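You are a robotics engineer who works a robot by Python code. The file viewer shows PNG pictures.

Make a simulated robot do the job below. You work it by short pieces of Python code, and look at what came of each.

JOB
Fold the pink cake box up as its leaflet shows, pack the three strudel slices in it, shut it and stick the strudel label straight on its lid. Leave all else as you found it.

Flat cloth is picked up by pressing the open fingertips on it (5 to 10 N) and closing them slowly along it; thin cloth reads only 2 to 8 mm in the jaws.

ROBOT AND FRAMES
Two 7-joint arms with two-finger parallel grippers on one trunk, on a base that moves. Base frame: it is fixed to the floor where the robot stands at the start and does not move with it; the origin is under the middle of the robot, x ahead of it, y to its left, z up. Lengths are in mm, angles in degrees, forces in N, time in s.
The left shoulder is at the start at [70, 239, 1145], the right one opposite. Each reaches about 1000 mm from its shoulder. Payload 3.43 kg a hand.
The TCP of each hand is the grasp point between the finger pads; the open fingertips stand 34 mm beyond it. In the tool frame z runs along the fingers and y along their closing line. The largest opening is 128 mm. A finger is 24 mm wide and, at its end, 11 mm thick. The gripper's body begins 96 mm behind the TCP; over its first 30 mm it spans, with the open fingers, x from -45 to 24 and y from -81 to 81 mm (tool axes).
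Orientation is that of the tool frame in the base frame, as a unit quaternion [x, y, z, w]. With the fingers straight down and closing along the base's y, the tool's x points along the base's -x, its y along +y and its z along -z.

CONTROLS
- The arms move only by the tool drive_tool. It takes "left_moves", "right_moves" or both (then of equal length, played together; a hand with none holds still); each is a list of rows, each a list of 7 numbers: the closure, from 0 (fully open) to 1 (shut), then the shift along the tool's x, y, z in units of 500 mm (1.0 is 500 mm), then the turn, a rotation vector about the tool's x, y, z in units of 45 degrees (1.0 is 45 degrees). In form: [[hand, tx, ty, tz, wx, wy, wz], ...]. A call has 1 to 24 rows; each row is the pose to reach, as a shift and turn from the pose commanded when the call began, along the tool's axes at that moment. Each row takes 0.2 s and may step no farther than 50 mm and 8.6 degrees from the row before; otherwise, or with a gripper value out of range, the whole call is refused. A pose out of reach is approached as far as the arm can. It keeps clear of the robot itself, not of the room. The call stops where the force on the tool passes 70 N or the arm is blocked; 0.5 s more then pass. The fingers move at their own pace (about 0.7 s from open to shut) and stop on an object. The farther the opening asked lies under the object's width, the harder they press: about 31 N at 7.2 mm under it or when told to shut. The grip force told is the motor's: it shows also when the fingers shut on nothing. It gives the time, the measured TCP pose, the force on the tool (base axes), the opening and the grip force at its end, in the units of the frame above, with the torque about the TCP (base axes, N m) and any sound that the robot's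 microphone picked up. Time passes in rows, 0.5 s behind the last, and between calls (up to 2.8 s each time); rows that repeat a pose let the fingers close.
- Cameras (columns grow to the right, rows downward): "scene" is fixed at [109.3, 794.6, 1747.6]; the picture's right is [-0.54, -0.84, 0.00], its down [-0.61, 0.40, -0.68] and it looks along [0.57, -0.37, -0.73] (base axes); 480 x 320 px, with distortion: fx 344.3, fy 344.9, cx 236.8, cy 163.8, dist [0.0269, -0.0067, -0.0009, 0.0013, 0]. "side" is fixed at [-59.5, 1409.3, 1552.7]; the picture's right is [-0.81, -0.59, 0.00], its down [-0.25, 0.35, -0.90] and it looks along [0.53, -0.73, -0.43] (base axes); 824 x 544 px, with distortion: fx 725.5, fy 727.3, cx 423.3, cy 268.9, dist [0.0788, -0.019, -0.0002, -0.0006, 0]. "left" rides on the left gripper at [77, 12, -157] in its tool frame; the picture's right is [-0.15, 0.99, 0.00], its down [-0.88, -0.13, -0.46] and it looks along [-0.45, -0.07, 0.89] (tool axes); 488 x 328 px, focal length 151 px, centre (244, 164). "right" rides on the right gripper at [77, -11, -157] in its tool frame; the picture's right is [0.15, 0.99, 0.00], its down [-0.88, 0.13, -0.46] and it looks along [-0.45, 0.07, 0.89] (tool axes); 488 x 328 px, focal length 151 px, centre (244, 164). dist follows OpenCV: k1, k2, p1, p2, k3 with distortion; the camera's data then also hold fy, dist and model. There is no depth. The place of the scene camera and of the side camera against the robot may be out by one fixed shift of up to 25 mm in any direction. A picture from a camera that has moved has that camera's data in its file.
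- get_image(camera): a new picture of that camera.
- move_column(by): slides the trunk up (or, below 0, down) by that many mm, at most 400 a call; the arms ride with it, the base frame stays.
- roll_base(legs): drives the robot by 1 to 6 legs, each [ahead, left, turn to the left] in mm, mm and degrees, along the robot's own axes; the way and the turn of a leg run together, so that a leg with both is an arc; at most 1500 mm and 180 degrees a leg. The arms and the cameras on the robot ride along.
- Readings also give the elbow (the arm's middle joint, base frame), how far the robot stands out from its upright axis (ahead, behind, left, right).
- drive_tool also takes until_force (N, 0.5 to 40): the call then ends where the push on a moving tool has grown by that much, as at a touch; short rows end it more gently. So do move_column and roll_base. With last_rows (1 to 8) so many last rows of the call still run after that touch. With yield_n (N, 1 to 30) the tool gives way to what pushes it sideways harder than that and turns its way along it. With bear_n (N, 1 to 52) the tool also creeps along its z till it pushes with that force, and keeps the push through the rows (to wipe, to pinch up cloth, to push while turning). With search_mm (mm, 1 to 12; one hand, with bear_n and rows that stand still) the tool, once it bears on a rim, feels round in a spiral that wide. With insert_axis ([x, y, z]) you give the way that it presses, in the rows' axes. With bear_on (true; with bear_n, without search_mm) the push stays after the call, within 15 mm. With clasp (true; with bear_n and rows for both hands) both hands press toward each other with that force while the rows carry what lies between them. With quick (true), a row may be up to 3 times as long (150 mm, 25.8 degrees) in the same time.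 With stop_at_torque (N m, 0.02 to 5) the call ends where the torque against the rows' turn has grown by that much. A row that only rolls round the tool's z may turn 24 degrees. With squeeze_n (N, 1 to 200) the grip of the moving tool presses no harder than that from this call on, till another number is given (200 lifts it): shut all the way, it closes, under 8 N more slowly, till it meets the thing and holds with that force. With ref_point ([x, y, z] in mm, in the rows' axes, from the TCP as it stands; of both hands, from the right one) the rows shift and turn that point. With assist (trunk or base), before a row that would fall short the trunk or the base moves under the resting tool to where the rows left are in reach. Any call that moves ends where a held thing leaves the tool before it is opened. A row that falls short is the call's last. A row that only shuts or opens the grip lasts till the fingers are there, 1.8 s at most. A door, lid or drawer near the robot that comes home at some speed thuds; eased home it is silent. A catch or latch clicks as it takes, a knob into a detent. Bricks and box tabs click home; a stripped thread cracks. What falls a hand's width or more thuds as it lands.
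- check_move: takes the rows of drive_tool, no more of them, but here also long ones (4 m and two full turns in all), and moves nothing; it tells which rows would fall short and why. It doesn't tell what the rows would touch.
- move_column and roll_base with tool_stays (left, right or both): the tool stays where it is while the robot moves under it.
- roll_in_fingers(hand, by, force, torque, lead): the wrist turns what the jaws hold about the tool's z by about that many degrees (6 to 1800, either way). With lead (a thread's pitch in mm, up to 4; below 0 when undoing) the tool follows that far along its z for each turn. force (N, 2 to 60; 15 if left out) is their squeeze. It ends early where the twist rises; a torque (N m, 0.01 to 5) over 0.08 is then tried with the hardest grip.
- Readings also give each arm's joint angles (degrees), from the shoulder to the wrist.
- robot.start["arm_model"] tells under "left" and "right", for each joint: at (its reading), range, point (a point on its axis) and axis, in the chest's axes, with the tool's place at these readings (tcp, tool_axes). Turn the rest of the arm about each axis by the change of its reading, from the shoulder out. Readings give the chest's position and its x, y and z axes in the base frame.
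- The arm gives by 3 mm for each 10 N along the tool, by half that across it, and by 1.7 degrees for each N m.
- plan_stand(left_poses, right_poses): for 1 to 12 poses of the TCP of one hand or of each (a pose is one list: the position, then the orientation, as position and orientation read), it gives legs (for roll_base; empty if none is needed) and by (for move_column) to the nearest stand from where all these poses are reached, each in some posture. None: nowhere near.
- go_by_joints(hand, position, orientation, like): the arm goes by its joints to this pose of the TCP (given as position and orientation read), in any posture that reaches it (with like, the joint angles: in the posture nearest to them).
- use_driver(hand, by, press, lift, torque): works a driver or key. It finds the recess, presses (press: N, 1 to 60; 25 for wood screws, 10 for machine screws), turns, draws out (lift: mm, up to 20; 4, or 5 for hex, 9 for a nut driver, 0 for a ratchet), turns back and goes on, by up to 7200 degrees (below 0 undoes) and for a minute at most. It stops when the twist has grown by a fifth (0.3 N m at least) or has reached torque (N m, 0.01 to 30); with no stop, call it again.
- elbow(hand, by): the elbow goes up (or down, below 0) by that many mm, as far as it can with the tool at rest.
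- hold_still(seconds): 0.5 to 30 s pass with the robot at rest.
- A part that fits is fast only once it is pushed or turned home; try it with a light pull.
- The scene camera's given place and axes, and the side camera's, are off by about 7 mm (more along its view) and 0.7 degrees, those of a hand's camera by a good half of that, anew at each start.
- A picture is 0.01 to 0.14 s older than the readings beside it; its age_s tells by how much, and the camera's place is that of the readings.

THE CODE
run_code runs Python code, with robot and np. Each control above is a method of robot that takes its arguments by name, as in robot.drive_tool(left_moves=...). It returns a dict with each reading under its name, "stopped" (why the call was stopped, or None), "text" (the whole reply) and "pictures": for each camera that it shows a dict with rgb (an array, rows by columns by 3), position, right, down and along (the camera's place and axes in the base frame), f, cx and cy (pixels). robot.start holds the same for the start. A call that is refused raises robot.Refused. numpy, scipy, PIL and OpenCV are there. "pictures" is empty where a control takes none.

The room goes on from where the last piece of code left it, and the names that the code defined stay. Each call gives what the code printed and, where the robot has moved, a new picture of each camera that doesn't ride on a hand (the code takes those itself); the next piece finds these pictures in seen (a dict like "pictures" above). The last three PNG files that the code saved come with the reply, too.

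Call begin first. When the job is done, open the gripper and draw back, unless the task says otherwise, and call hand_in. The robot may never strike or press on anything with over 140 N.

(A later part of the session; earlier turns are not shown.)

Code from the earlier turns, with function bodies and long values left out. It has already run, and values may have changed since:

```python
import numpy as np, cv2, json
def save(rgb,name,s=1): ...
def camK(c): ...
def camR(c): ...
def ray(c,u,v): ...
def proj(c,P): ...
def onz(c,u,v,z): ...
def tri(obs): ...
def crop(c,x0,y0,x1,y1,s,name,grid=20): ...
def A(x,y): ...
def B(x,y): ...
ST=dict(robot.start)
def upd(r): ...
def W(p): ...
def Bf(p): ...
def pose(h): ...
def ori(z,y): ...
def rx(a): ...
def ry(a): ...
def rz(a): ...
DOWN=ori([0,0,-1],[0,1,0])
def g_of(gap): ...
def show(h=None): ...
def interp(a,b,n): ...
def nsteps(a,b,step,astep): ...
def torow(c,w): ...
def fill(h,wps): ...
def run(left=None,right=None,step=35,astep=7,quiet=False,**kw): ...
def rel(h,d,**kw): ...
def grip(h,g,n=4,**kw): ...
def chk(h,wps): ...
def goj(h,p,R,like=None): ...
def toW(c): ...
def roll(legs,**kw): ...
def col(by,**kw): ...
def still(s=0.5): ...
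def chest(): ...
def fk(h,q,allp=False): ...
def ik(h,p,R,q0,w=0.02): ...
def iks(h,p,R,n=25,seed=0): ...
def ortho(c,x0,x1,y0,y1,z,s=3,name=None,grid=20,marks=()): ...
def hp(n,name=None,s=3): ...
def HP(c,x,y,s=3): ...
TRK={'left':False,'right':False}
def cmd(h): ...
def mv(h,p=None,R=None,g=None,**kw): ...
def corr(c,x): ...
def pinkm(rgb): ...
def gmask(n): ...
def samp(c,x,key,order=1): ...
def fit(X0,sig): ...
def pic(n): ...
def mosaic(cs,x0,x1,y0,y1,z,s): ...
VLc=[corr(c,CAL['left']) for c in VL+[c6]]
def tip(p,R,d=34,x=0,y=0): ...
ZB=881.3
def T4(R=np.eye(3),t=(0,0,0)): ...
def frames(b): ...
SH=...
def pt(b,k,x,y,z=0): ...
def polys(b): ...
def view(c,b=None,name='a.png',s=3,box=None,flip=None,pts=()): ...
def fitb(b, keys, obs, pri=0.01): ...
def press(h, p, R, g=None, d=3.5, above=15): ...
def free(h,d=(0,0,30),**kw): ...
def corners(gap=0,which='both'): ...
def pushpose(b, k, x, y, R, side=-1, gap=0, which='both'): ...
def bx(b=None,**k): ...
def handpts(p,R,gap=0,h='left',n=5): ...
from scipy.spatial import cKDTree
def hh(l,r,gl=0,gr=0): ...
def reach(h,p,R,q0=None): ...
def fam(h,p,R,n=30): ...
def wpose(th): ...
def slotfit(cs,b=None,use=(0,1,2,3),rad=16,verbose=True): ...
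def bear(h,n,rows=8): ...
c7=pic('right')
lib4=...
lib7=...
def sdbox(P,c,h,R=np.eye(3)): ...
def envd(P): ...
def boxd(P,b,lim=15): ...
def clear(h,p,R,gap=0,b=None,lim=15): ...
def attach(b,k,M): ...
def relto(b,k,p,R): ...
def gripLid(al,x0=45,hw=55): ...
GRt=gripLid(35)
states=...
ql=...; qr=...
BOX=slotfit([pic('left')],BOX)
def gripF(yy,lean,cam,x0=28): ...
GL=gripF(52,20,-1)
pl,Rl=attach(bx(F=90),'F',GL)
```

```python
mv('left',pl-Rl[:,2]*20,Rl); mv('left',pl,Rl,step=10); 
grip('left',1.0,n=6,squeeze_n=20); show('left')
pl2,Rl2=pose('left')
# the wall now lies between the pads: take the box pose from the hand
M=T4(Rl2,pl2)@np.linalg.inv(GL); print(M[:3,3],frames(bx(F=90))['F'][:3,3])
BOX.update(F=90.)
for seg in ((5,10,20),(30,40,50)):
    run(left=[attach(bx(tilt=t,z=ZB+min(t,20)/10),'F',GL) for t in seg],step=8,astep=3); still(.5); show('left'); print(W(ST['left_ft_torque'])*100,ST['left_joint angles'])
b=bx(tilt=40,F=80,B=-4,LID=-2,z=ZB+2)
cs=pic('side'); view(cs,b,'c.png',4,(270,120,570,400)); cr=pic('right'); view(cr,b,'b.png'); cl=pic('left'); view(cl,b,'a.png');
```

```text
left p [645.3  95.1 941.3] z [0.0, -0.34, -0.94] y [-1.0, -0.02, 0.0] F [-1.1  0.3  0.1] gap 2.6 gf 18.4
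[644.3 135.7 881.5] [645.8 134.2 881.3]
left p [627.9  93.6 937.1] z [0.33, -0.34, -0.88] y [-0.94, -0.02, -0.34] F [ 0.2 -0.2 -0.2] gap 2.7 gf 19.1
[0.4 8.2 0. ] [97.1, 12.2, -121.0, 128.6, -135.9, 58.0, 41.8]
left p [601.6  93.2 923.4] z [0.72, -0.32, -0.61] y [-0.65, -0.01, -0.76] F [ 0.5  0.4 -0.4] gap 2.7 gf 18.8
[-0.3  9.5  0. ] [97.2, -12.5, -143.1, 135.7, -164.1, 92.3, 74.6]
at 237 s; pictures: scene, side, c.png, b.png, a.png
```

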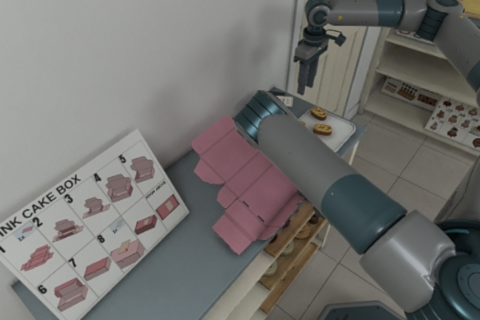

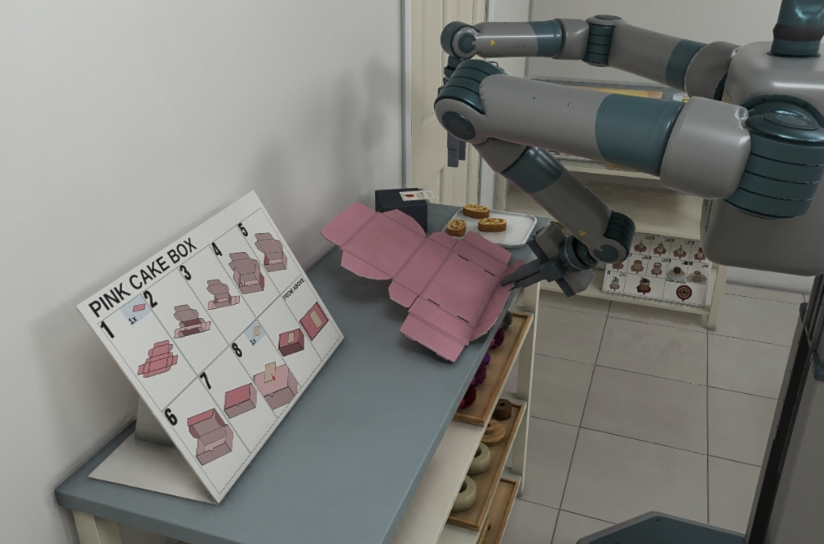

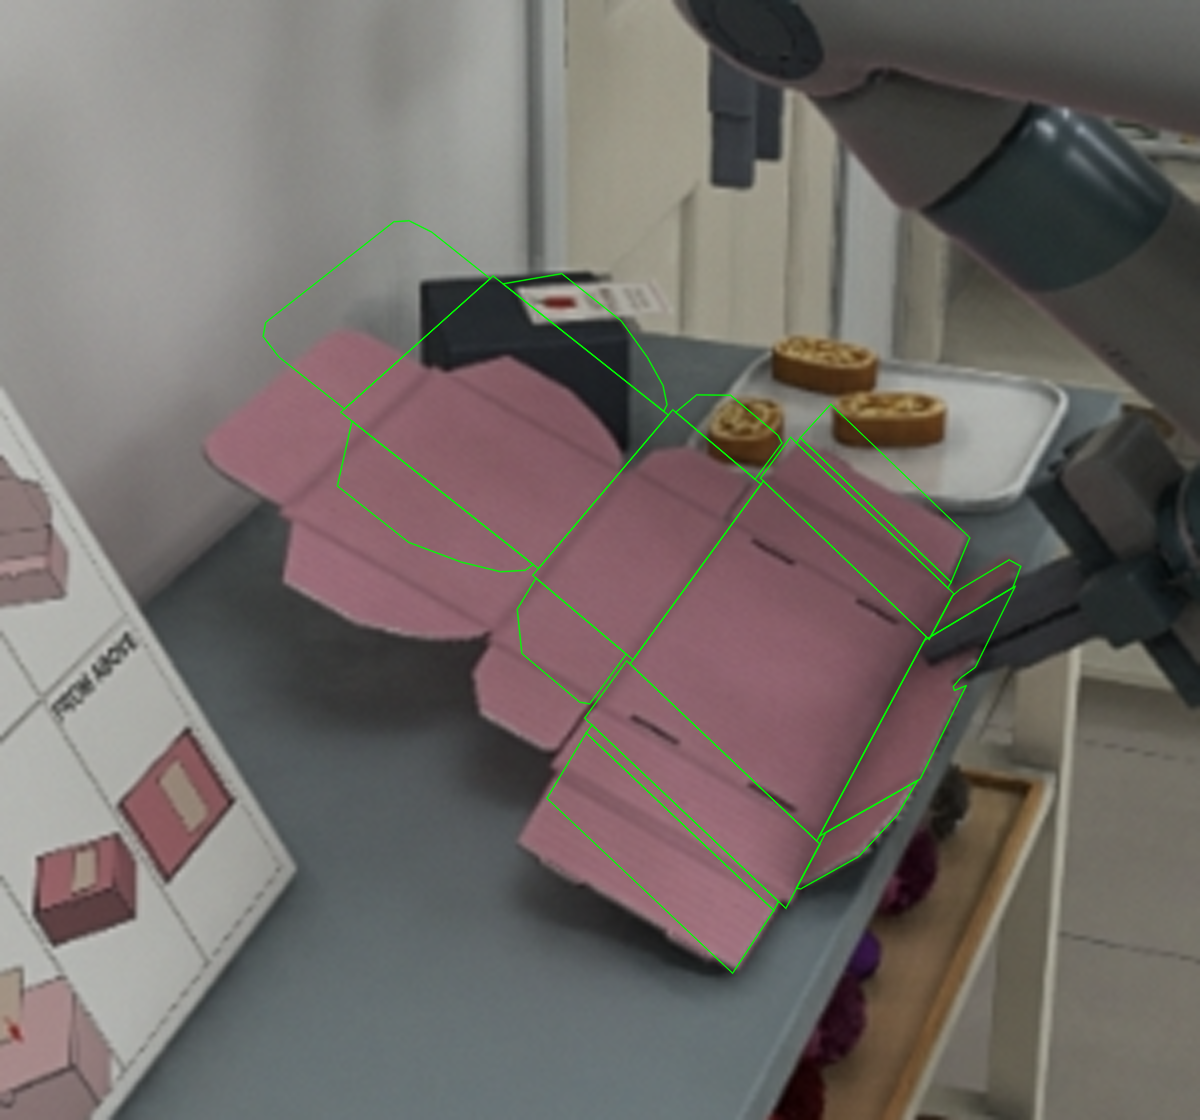

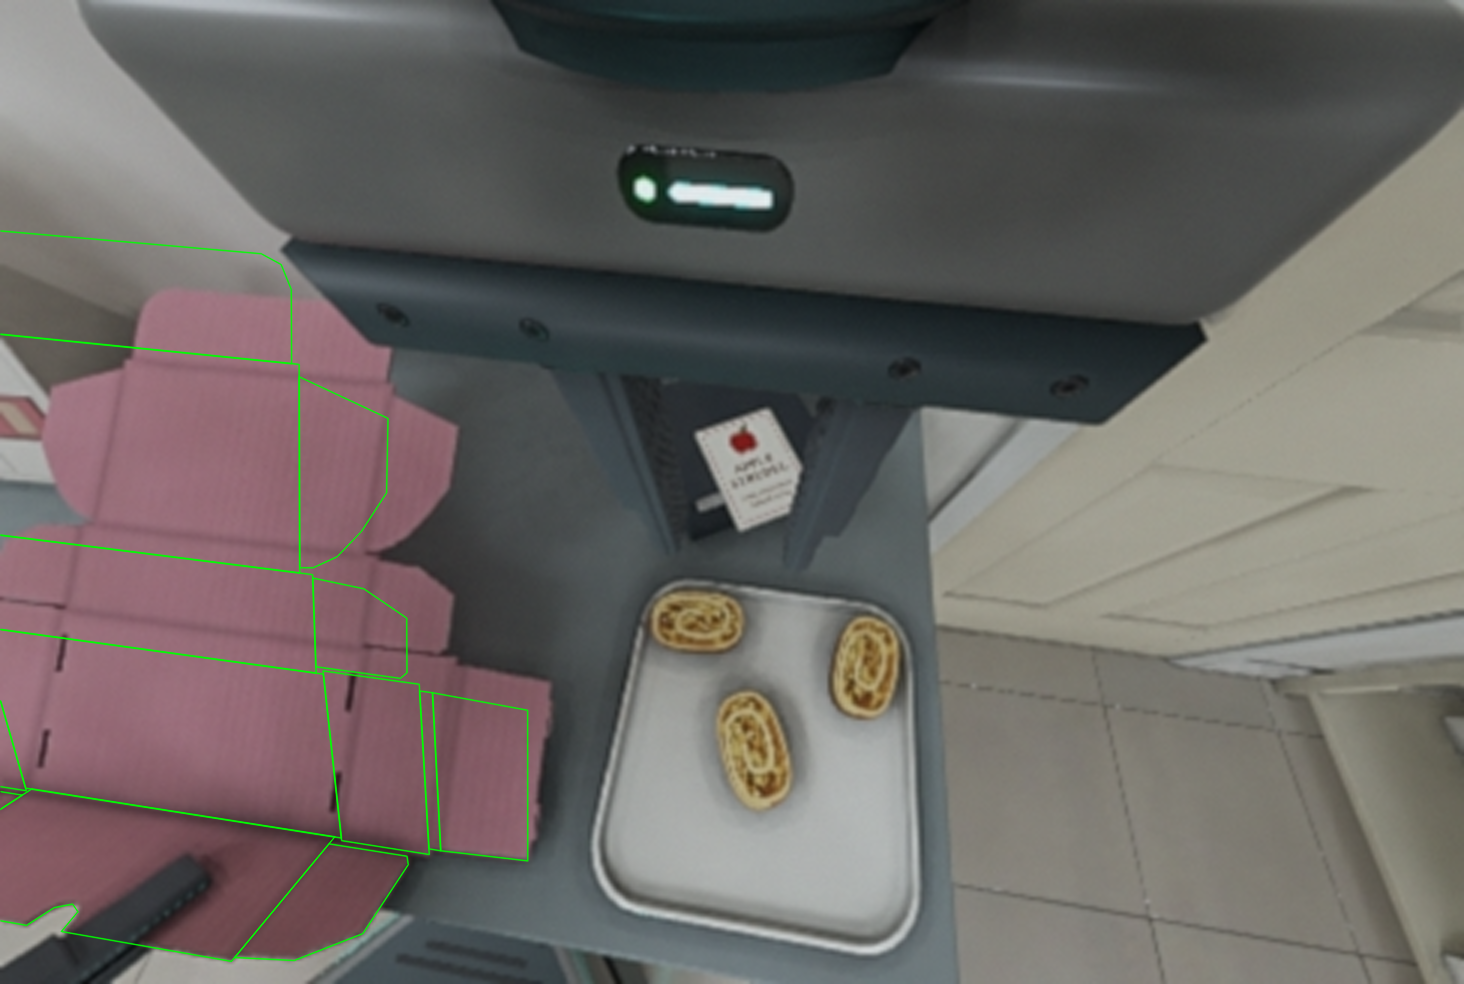

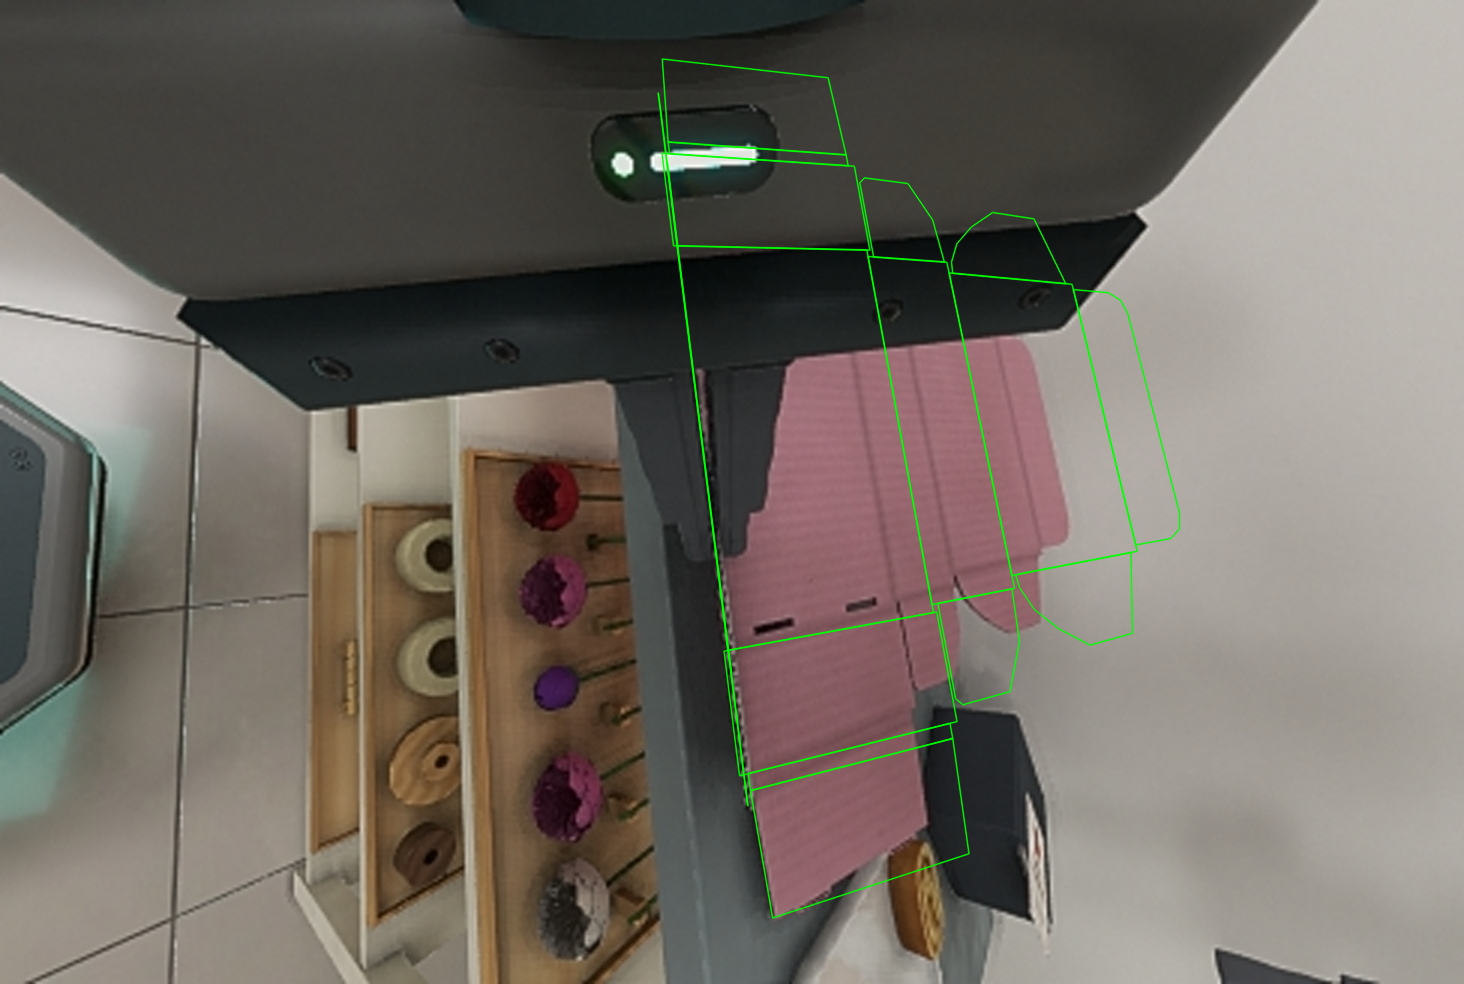

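```python
S_,R_,L_=cs['back'],cr['back'],cl['back']
obs=[(S_(281,513),'LID',114.5,97.7),(S_(438,368),'LID',114.5,-97.7),(S_(490,632),'LID',0,97.7),(S_(622,464),'LID',0,-97.7),(S_(655,728),'base',31,102.3),(S_(773,551),'base',31,-102.3),
(R_(126,360),'LID',114.5,97.7),(R_(392,385),'LID',114.5,-97.7),(R_(367,552),'LID',0,-97.7),(R_(62,652),'base',31,102.3),(R_(350,693),'base',31,-102.3),(R_(44,748),'base',-31,102.3),(R_(336,792),'base',-31,-102.3),
(L_(861,604),'base',31,-102.3),(L_(773,626),'base',-31,-102.3),(L_(1040,555),'LID',114.5,-97.7),(L_(955,574),'LID',0,-97.7)]
b1=fitb(bx(tilt=26,z=ZB+2),['x','y','z','yaw','tilt','B','LID'],obs)
b1['F']=40+b1['tilt']
print(frames(b1)['LID'])
for al in (0,15,25,35):
  for x0 in (45,):
    G=gripLid(al,x0); r_=attach(b1,'LID',G); print(al,x0,r_[0],clear('right',*r_,30,b1),clear('right',r_[0]-r_[1][:,2]*110,r_[1],30,b1)); reach('right',*r_)
```

```text
{'x': 704.5, 'y': 134.5, 'z': 883.9, 'yaw': 1.4, 'tilt': 25.0, 'B': -0.6, 'LID': -1.4} res [-0.1 -0.1 -0.8  0.   1.  -0.3  0.9  2.1 -0.5  0.6 -0.1  0.4 -0.1  0.6
 -1.1  0.1  0.5 -1.1  0.9 -0.1 -0.6  0.4  0.4  0.3 -0.5  0.4 -0.3 -0.2
 -0.3  0.1 -1.   0.3 -0.1 -0.3]
[[  0.9  -0.   -0.4 806.3]
 [  0.    1.   -0.  136.9]
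 [  0.4   0.    0.9 958. ]
 [  0.    0.    0.    1. ]]
0 45 [849.8  48.9 975.6] ({'table': 3, 'disp': -22, 'tray': 2}, {'LID': 13.8, 'WR': 13.8}) ({'table': 3, 'disp': -40, 'tray': -9}, {})
right err 0.0 q [ 60.8  33.2 -82.   59.2  -8.1  65.9 -44.4] margin 49 elbow [ 561.3 -302.4 1096.6]
15 45 [857.8  50.3 979.1] ({'table': 17, 'disp': -22}, {'LID': 13.8, 'WR': 13.8}) ({'table': 28, 'wall': 11, 'disp': -41}, {})
right err 0.0 q [ 64.6  22.6 -76.9  38.1 -22.6  88.4 -38.8] margin 27 elbow [ 602.5 -230.1 1108. ]
25 45 [862.9  52.4 981.3] ({'table': 27, 'wall': 7, 'disp': -8}, {'LID': 13.8, 'WR': 13.8}) ({'wall': -38, 'disp': -35}, {})
right err 4.4 q [ 68.6   8.8 -62.1  10.  -45.  109.  -43. ] margin 6 elbow [ 635.2 -131.7 1134.8]
35 45 [867.6  55.5 983.3] ({'table': 36, 'wall': -34, 'disp': 3}, {'LID': 13.8, 'WR': 13.8}) ({'wall': -94, 'disp': -8}, {})
right err 22.4 q [ 71.    7.4 -63.8   9.9 -50.2 111.1 -43.5] margin 4 elbow [ 641.2 -121.4 1150.7]
at 237 s; pictures: none, as the robot has not moved
```

```python
GLr=relto(b1,'F',*pose('left')); print(np.round(GLr,2),np.round(GL,2))
z0=pose('left')[0].copy()
col(90); show(); d=pose('left')[0]-z0; print(d)
b2=bx(b1,x=b1['x']+d[0],y=b1['y']+d[1],z=b1['z']+d[2])
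for al in (0,8,15):
    G=gripLid(al,50); r_=attach(b2,'LID',G); print(al,r_[0],clear('right',*r_,30,b2),clear('right',r_[0]-r_[1][:,2]*105,r_[1],30,b2)); reach('right',*r_); reach('right',r_[0]-r_[1][:,2]*105,r_[1])
view(pic('side'),b2,'c.png',4,(270,80,570,360));
```

```text
[[ 0.3  0.  -0.9 60. ]
 [ 0.9 -0.   0.3 38.9]
 [ 0.  -1.  -0.   1.2]
 [ 0.   0.   0.   1. ]] [[ 0.3  0.  -0.9 60. ]
 [ 0.9  0.   0.3 40.4]
 [ 0.  -1.   0.   0. ]
 [ 0.   0.   0.   1. ]]
None [116.6, 187.8, 1366.4]
left p [ 600.4   92.6 1011. ] z [0.73, -0.33, -0.6] y [-0.64, -0.01, -0.77] F [ 0.7  0.4 -0.9] gap 2.7 gf 18.7
right p [ 819.9 -201.3 1168.7] z [0.0, 0.0, -1.0] y [0.0, 1.0, 0.0] F [0.  0.1 0.2] gap 45.5 gf 0.2
[-1.2 -0.6 87.6]
0 [ 853.2   48.5 1065.2] ({}, {'LID': 13.8, 'WR': 13.8}) ({'disp': 15}, {})
right err 0.0 q [ 60.8  32.8 -81.6  58.1  -8.5  66.5 -44.1] margin 49 elbow [ 563.1 -299.6 1185.3]
right err 0.0 q [ 60.4  36.7 -79.   48.5  -9.7  80.2 -44.1] margin 35 elbow [ 549.3 -325.4 1191.7]
8 [ 857.5   48.9 1067. ] ({}, {'LID': 13.8, 'WR': 13.8}) ({'disp': 25}, {})
right err 0.0 q [ 63.   27.8 -79.9  48.  -15.6  77.8 -40.4] margin 37 elbow [ 584.8 -266.2 1191.8]
right err 0.0 q [ 63.1  26.4 -69.4  28.1 -24.2  97.2 -40.8] margin 18 elbow [ 590.8 -257.7 1196. ]
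15 [ 861.2   49.8 1068.6] ({'wall': 37}, {'LID': 13.8, 'WR': 13.8}) ({'wall': 9, 'disp': 36}, {'WR': 14.8})
right err 0.0 q [ 64.6  21.7 -75.9  36.3 -23.6  89.5 -38.7] margin 26 elbow [ 604.6 -224.3 1197. ]
right err 11.8 q [ 67.7  17.5 -58.6   9.9 -41.4 108.5 -43.2] margin 6 elbow [ 623.5 -197.3 1223.2]
at 238 s; pictures: scene, side, c.png
```

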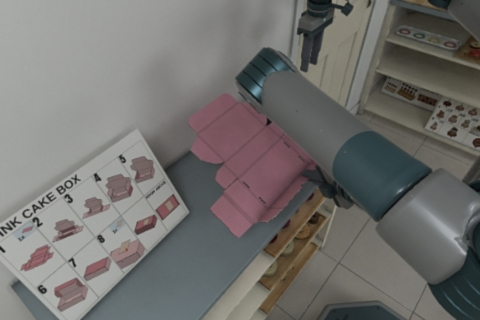

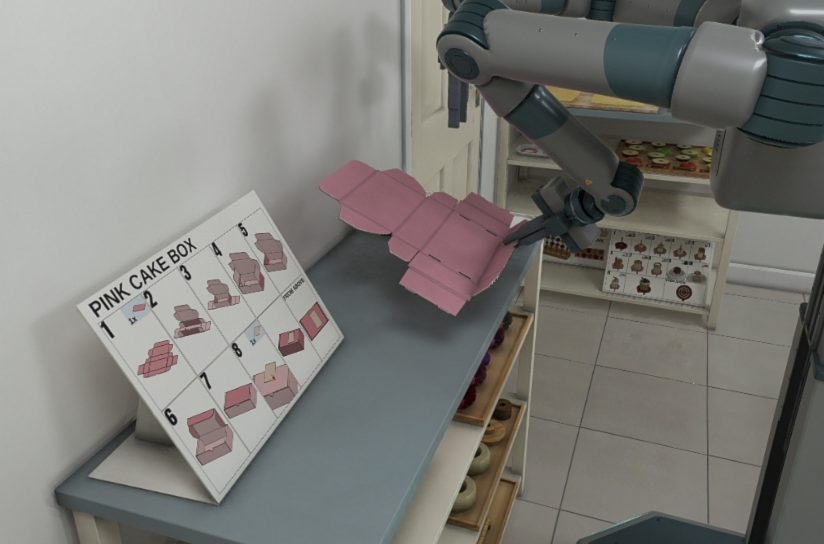

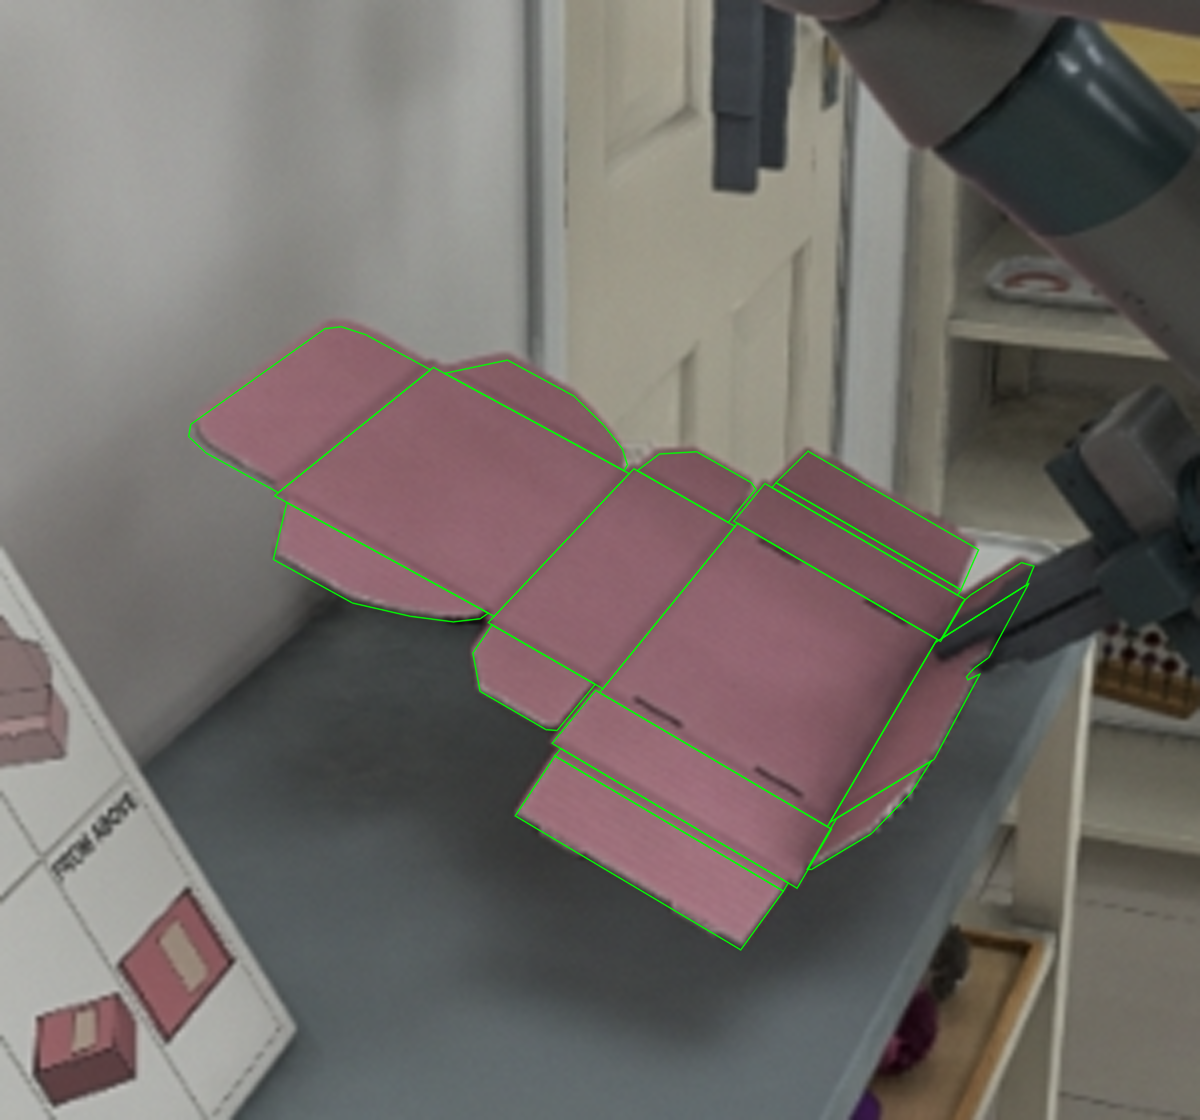

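```python
def pathclear(h,wps,gap=0,b=None,other=True,og=0):
    w=fill(h,wps); E={};Bx={};H=1e9; o='left' if h=='right' else 'right'
    To=cKDTree(handpts(*pose(o),og,o))
    for a,c in zip(w[:-1],w[1:]):
        for p,R,g in interp(a,c,nsteps(a,c,15,6)):
            P=handpts(p,R,gap,h,n=5)
            for k,v in envd(P).items(): E[k]=min(E.get(k,99),v)
            if b is not None:
                for k,v in boxd(P,b,20).items(): Bx[k]=min(Bx.get(k,99),v)
            H=min(H,To.query(P[::3])[0].min())
    print('env',E,'box',Bx,'hands',round(H))
z0=pose('left')[0].copy(); col(25); d=pose('left')[0]-z0
b2=bx(b2,x=b2['x']+d[0],y=b2['y']+d[1],z=b2['z']+d[2])
GRt=gripLid(8,52); pr,Rr=attach(b2,'LID',GRt); pa=pr-Rr[:,2]*110
wps=[([780,-130,1200],rz(-50)@rx(30)@DOWN),([800,-90,1160],Rr),(pa,Rr)]
pathclear('right',wps,30,b2); chk('right',wps+[(pr,Rr)]);
```

```text
None [118.5, 188.0, 1391.5]
env {'wall': 40} box {'WR': 17.6} hands 233
every row is in reach
at 240 s; pictures: scene, side
```

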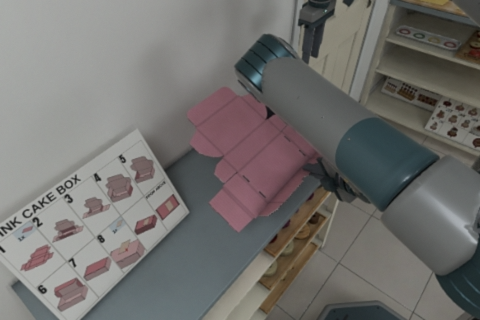

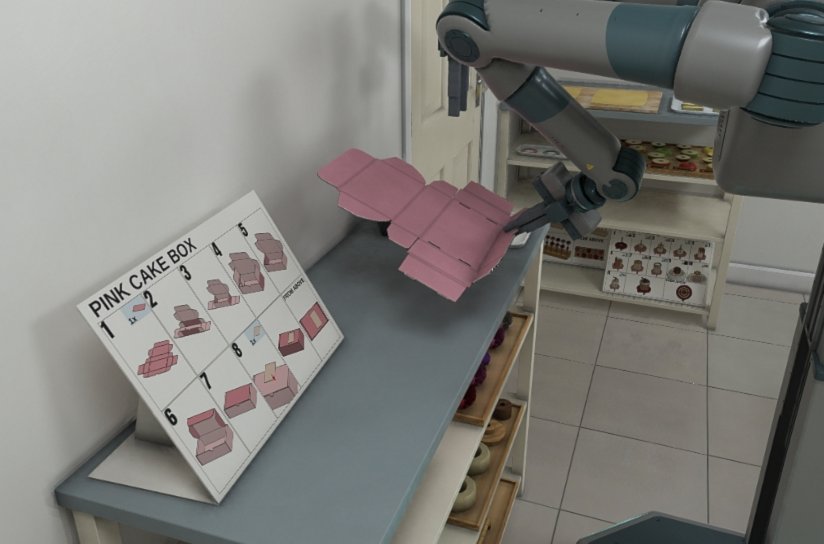

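```python
run(right=wps); show(); print(ST['right_joint angles'],W(ST['right_elbow']))
cr=pic('right'); view(cr,b2,'b.png'); cs=pic('side'); view(cs,b2,'c.png',4,(270,80,570,360));
```

```text
left p [ 600.6   92.3 1036.6] z [0.73, -0.33, -0.6] y [-0.64, -0.01, -0.77] F [-0.5 -0.2 -0.3] gap 2.7 gf 18.9
right p [ 877.4  -58.8 1099. ] z [-0.15, 0.99, -0.05] y [0.39, 0.01, -0.92] F [-0.7 -0.4 -0.1] gap 45.5 gf 0.1
[65.4, 26.9, -79.8, 27.2, -15.1, 97.2, -43.5] [ 594.7 -256.4 1234.9]
at 249 s; pictures: scene, side, b.png, c.png
```

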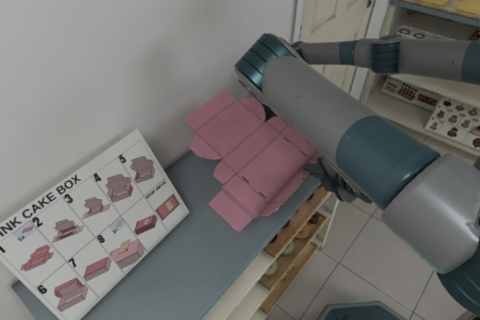

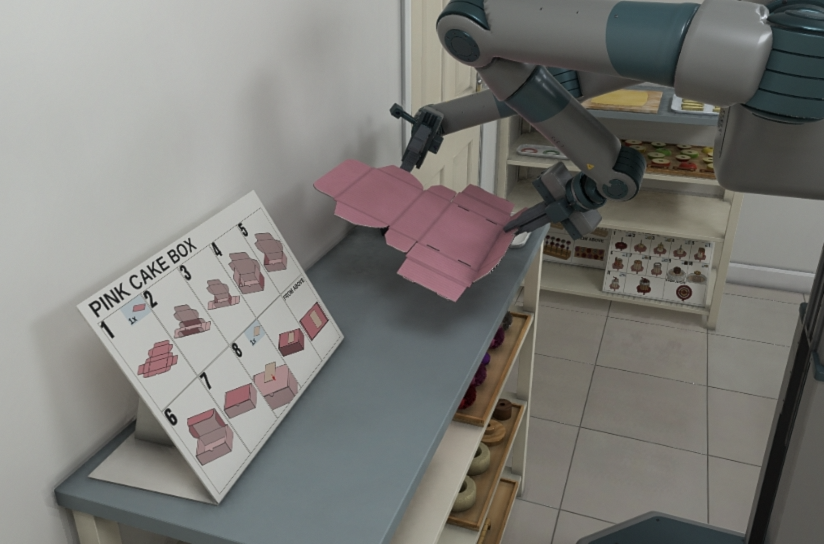

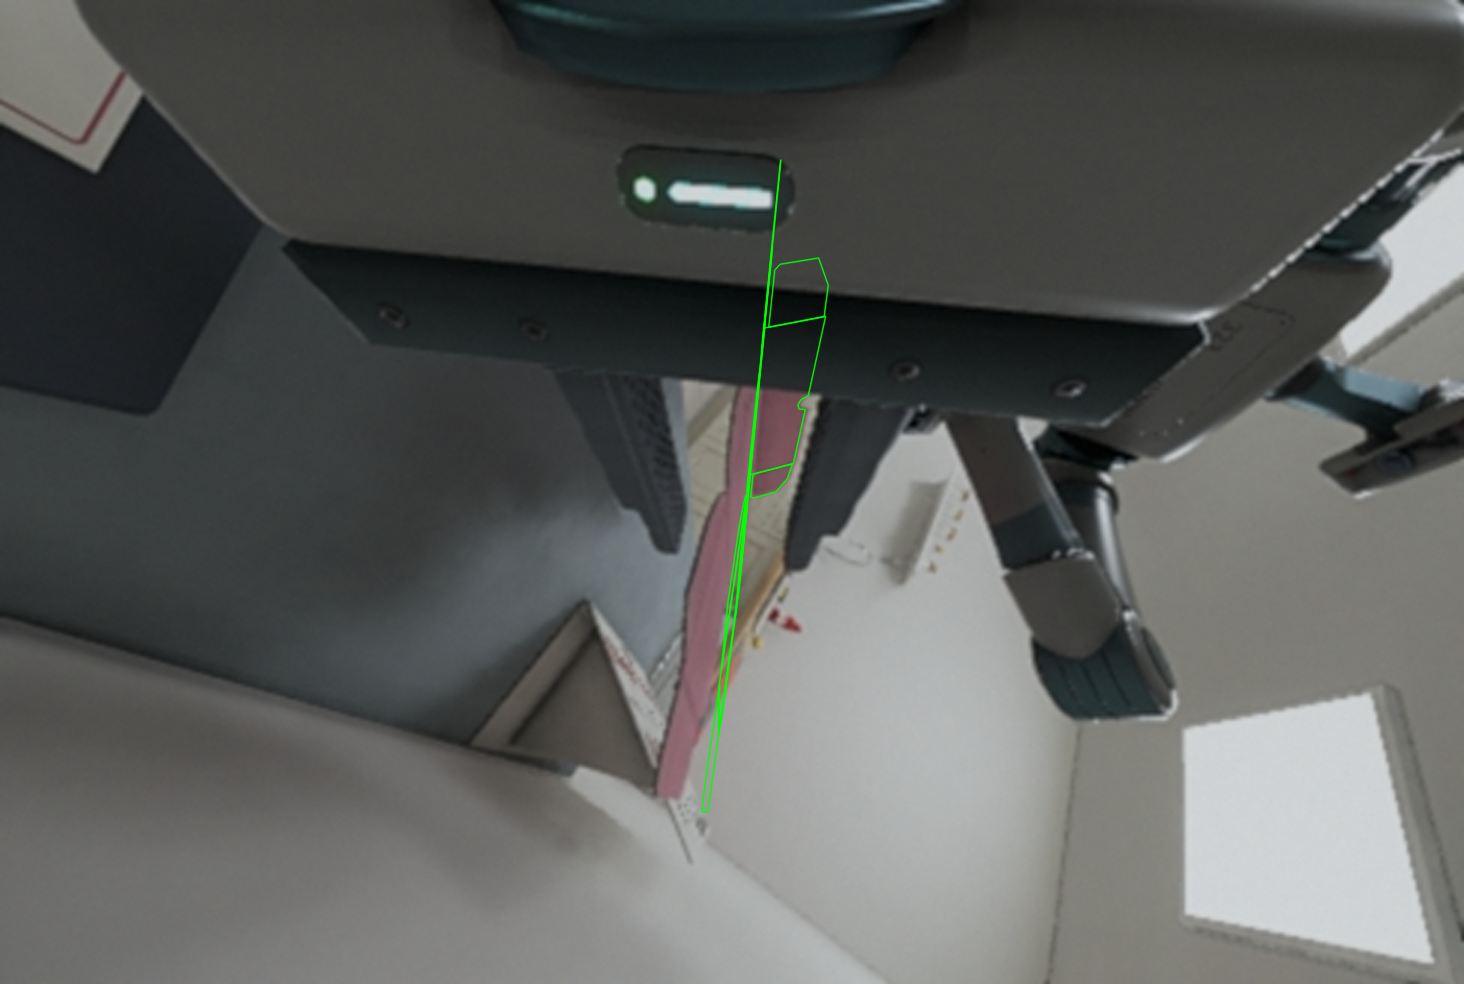

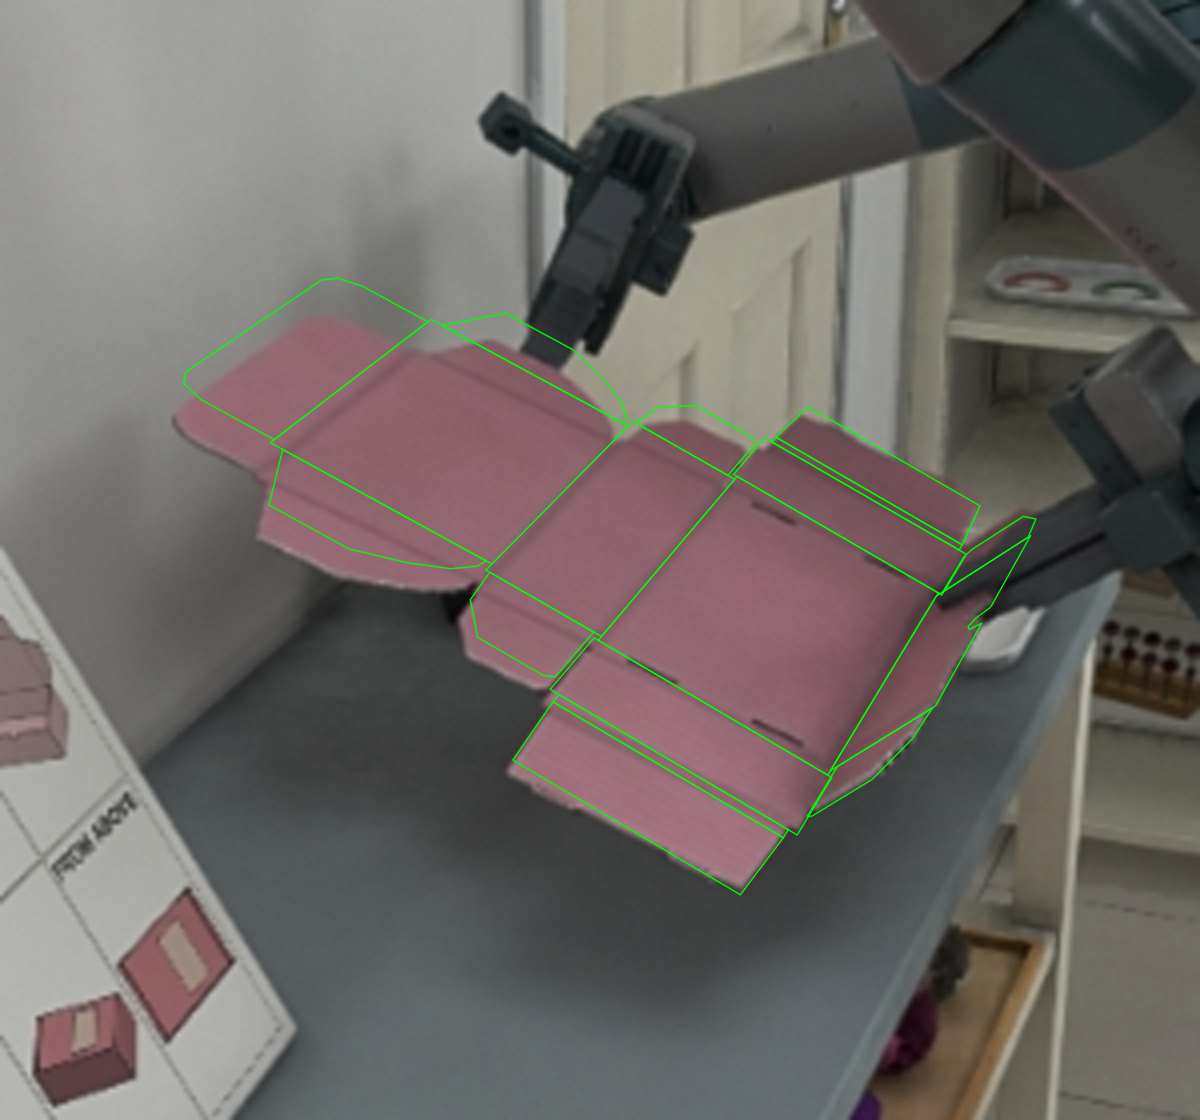

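```python
S_,R_=cs['back'],cr['back']
obs=[(S_(262,474),'LID',114.5,97.7),(S_(420,350),'LID',114.5,-97.7),(S_(476,584),'LID',0,97.7),(S_(616,436),'LID',0,-97.7),(S_(653,670),'base',31,102.3),(S_(774,513),'base',31,-102.3),(S_(777,731),'base',-31,102.3),(R_(686,615),'WR',50,91)]
b3=fitb(b2,['tilt','B','LID'],obs); b3['tilt']-=0.7; b3['F']=40+b3['tilt']
pr,Rr=attach(b3,'LID',GRt)
run(right=[(pr-Rr[:,2]*110,Rr,g_of(60)),(pr,Rr)],step=25); 
cr=pic('right'); cs=pic('side')
grip('right',1.0,n=6,squeeze_n=22); show()
view(cr,b3,'a.png',2); cr=pic('right'); view(cr,b3,'b.png',2); cs=pic('side'); view(cs,b3,'c.png',4,(270,80,570,360));
```

```text
{'tilt': 22.5, 'B': -3.3, 'LID': -0.0} res [-1.   0.4 -0.2 -0.1  1.8 -0.4  1.   1.7  0.   0.4  0.7  0.3 -0.2  1.7
 -1.9  6.3]
>> right hand out of reach, approached as far as the arm can: row 1 (row 1: the arm is stretched; short by 8.0 mm and 2.0 degrees)
short right 109.1
left p [ 600.8   92.6 1036.5] z [0.73, -0.33, -0.6] y [-0.64, -0.02, -0.77] F [ 0.7 -0.4 -0.4] gap 2.7 gf 18.8
right p [ 881.1  -59.  1089.5] z [-0.16, 0.99, -0.05] y [0.34, 0.01, -0.94] F [0.6 0.5 0.1] gap 0.0 gf 17.6
at 253 s; pictures: scene, side, a.png, b.png, c.png
```

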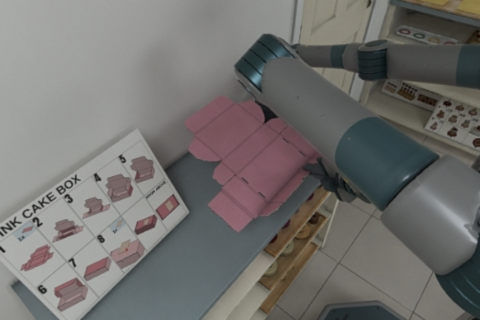

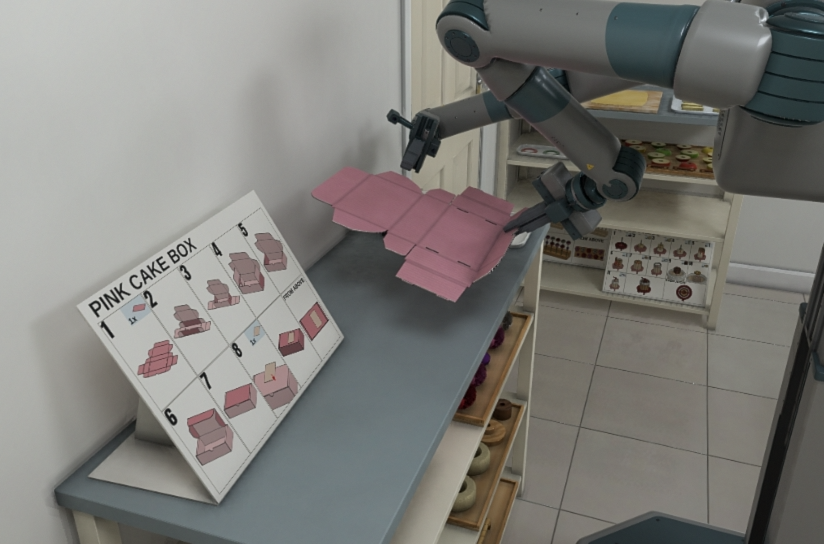

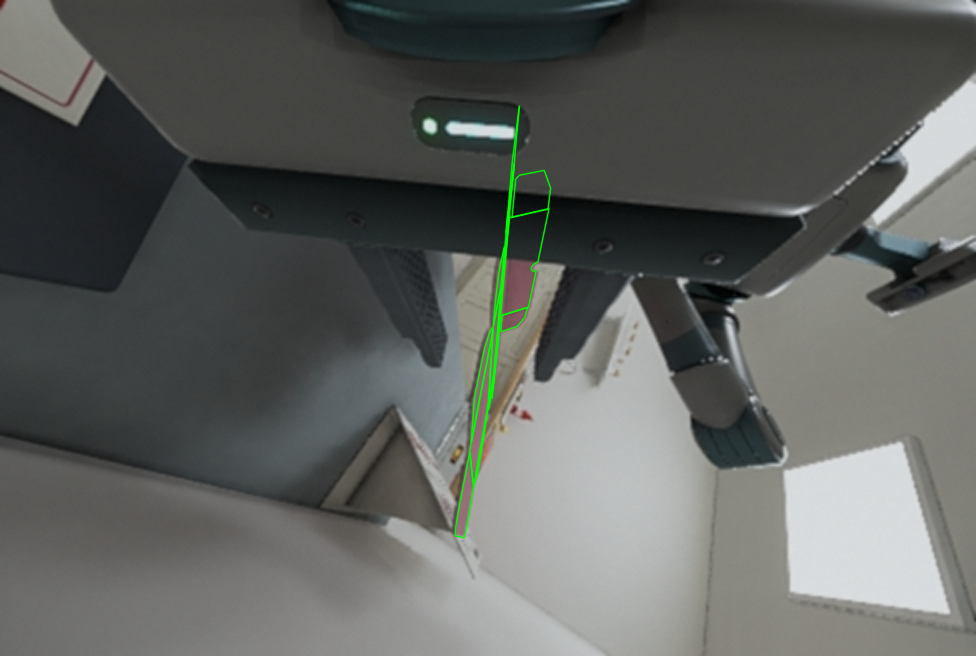

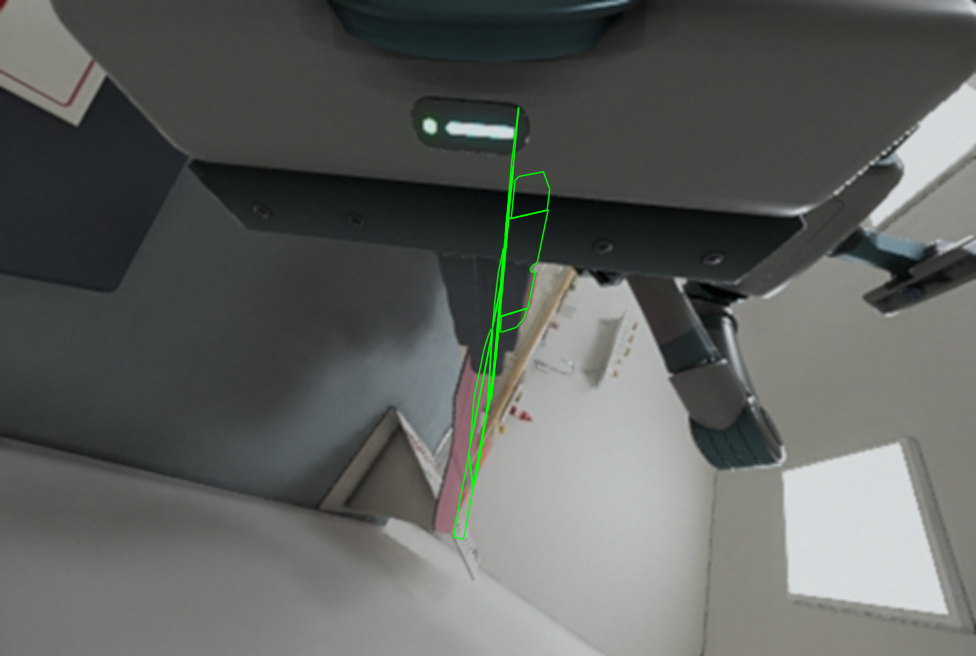

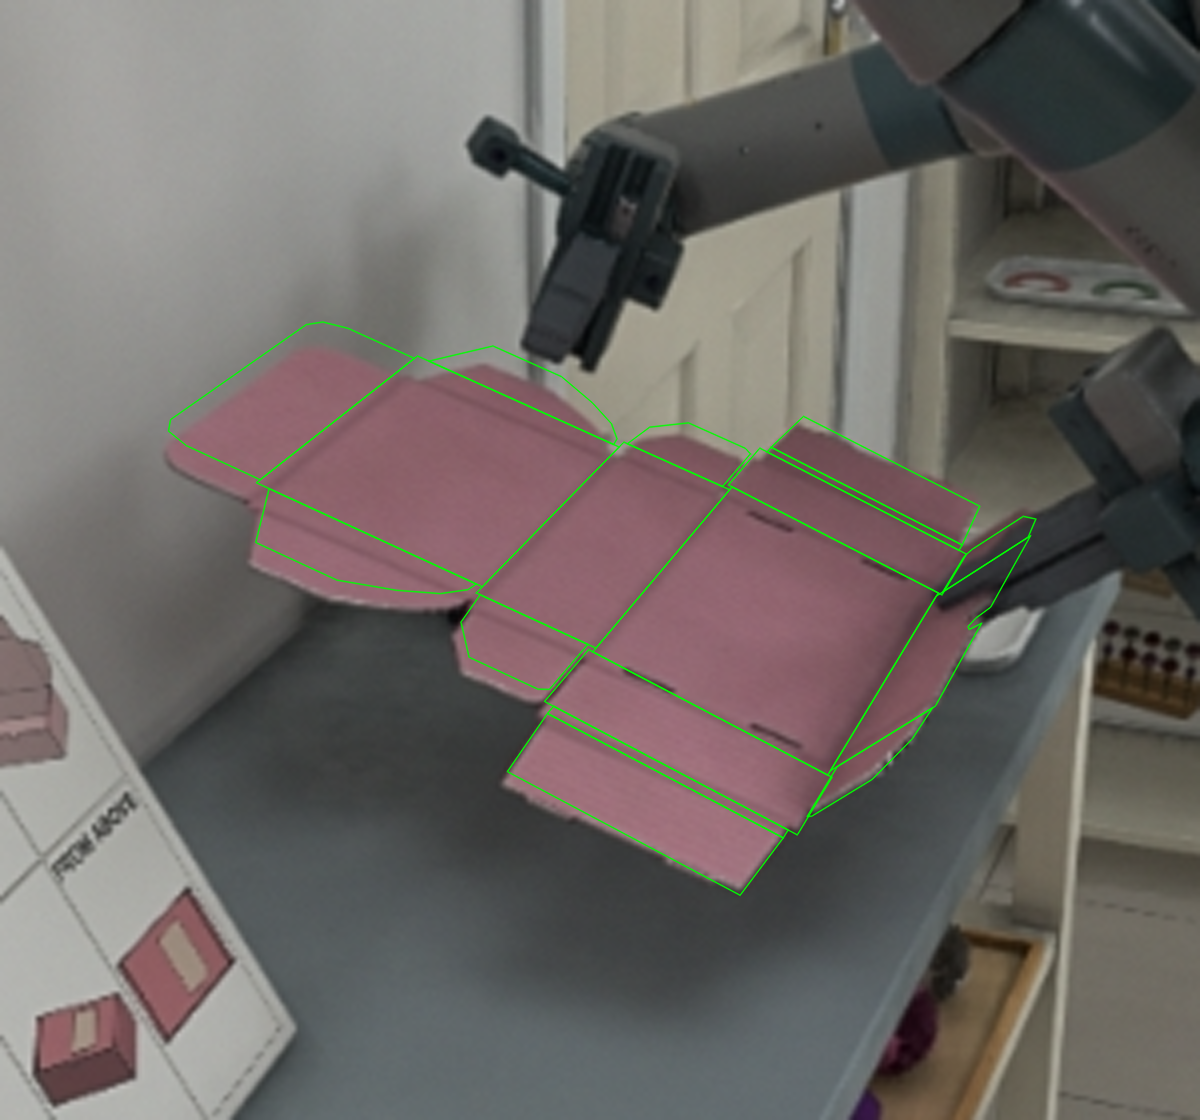

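```python
GRt=gripLid(0,60); b3['tilt']-=1; b3['F']=40+b3['tilt']
pr,Rr=attach(b3,'LID',GRt); print(pr,clear('right',pr-Rr[:,2]*105,Rr,70,b3),clear('right',pr,Rr,70,b3))
wps=[(pr-Rr[:,2]*108+[-8,0,3],Rr,g_of(70))]*2+[(pr,Rr)]
r=chk('right',wps)
if 'every row' in r['text']:
    run(right=wps,step=25); cr=pic('right')
    if np.linalg.norm(pose('right')[0]-pr)<6:
        grip('right',1.0,n=6,squeeze_n=22)
    show()
    view(cr,b3,'a.png',2); cr=pic('right'); view(cr,b3,'b.png',2); cs=pic('side'); view(cs,b3,'c.png',4,(270,80,570,360));
```

```text
[ 871.    48.6 1074.3] ({'disp': 23}, {}) ({}, {})
every row is in reach
left p [ 600.7   92.5 1036.5] z [0.73, -0.33, -0.6] y [-0.64, -0.02, -0.77] F [-0.1  0.8  0.7] gap 2.7 gf 19.2
right p [ 869.8   47.8 1073.3] z [-0.02, 1.0, -0.0] y [0.3, 0.0, -0.95] F [-0.1  0.4 -0.3] gap 2.6 gf 19.3
at 259 s; pictures: scene, side, a.png, b.png, c.png
```

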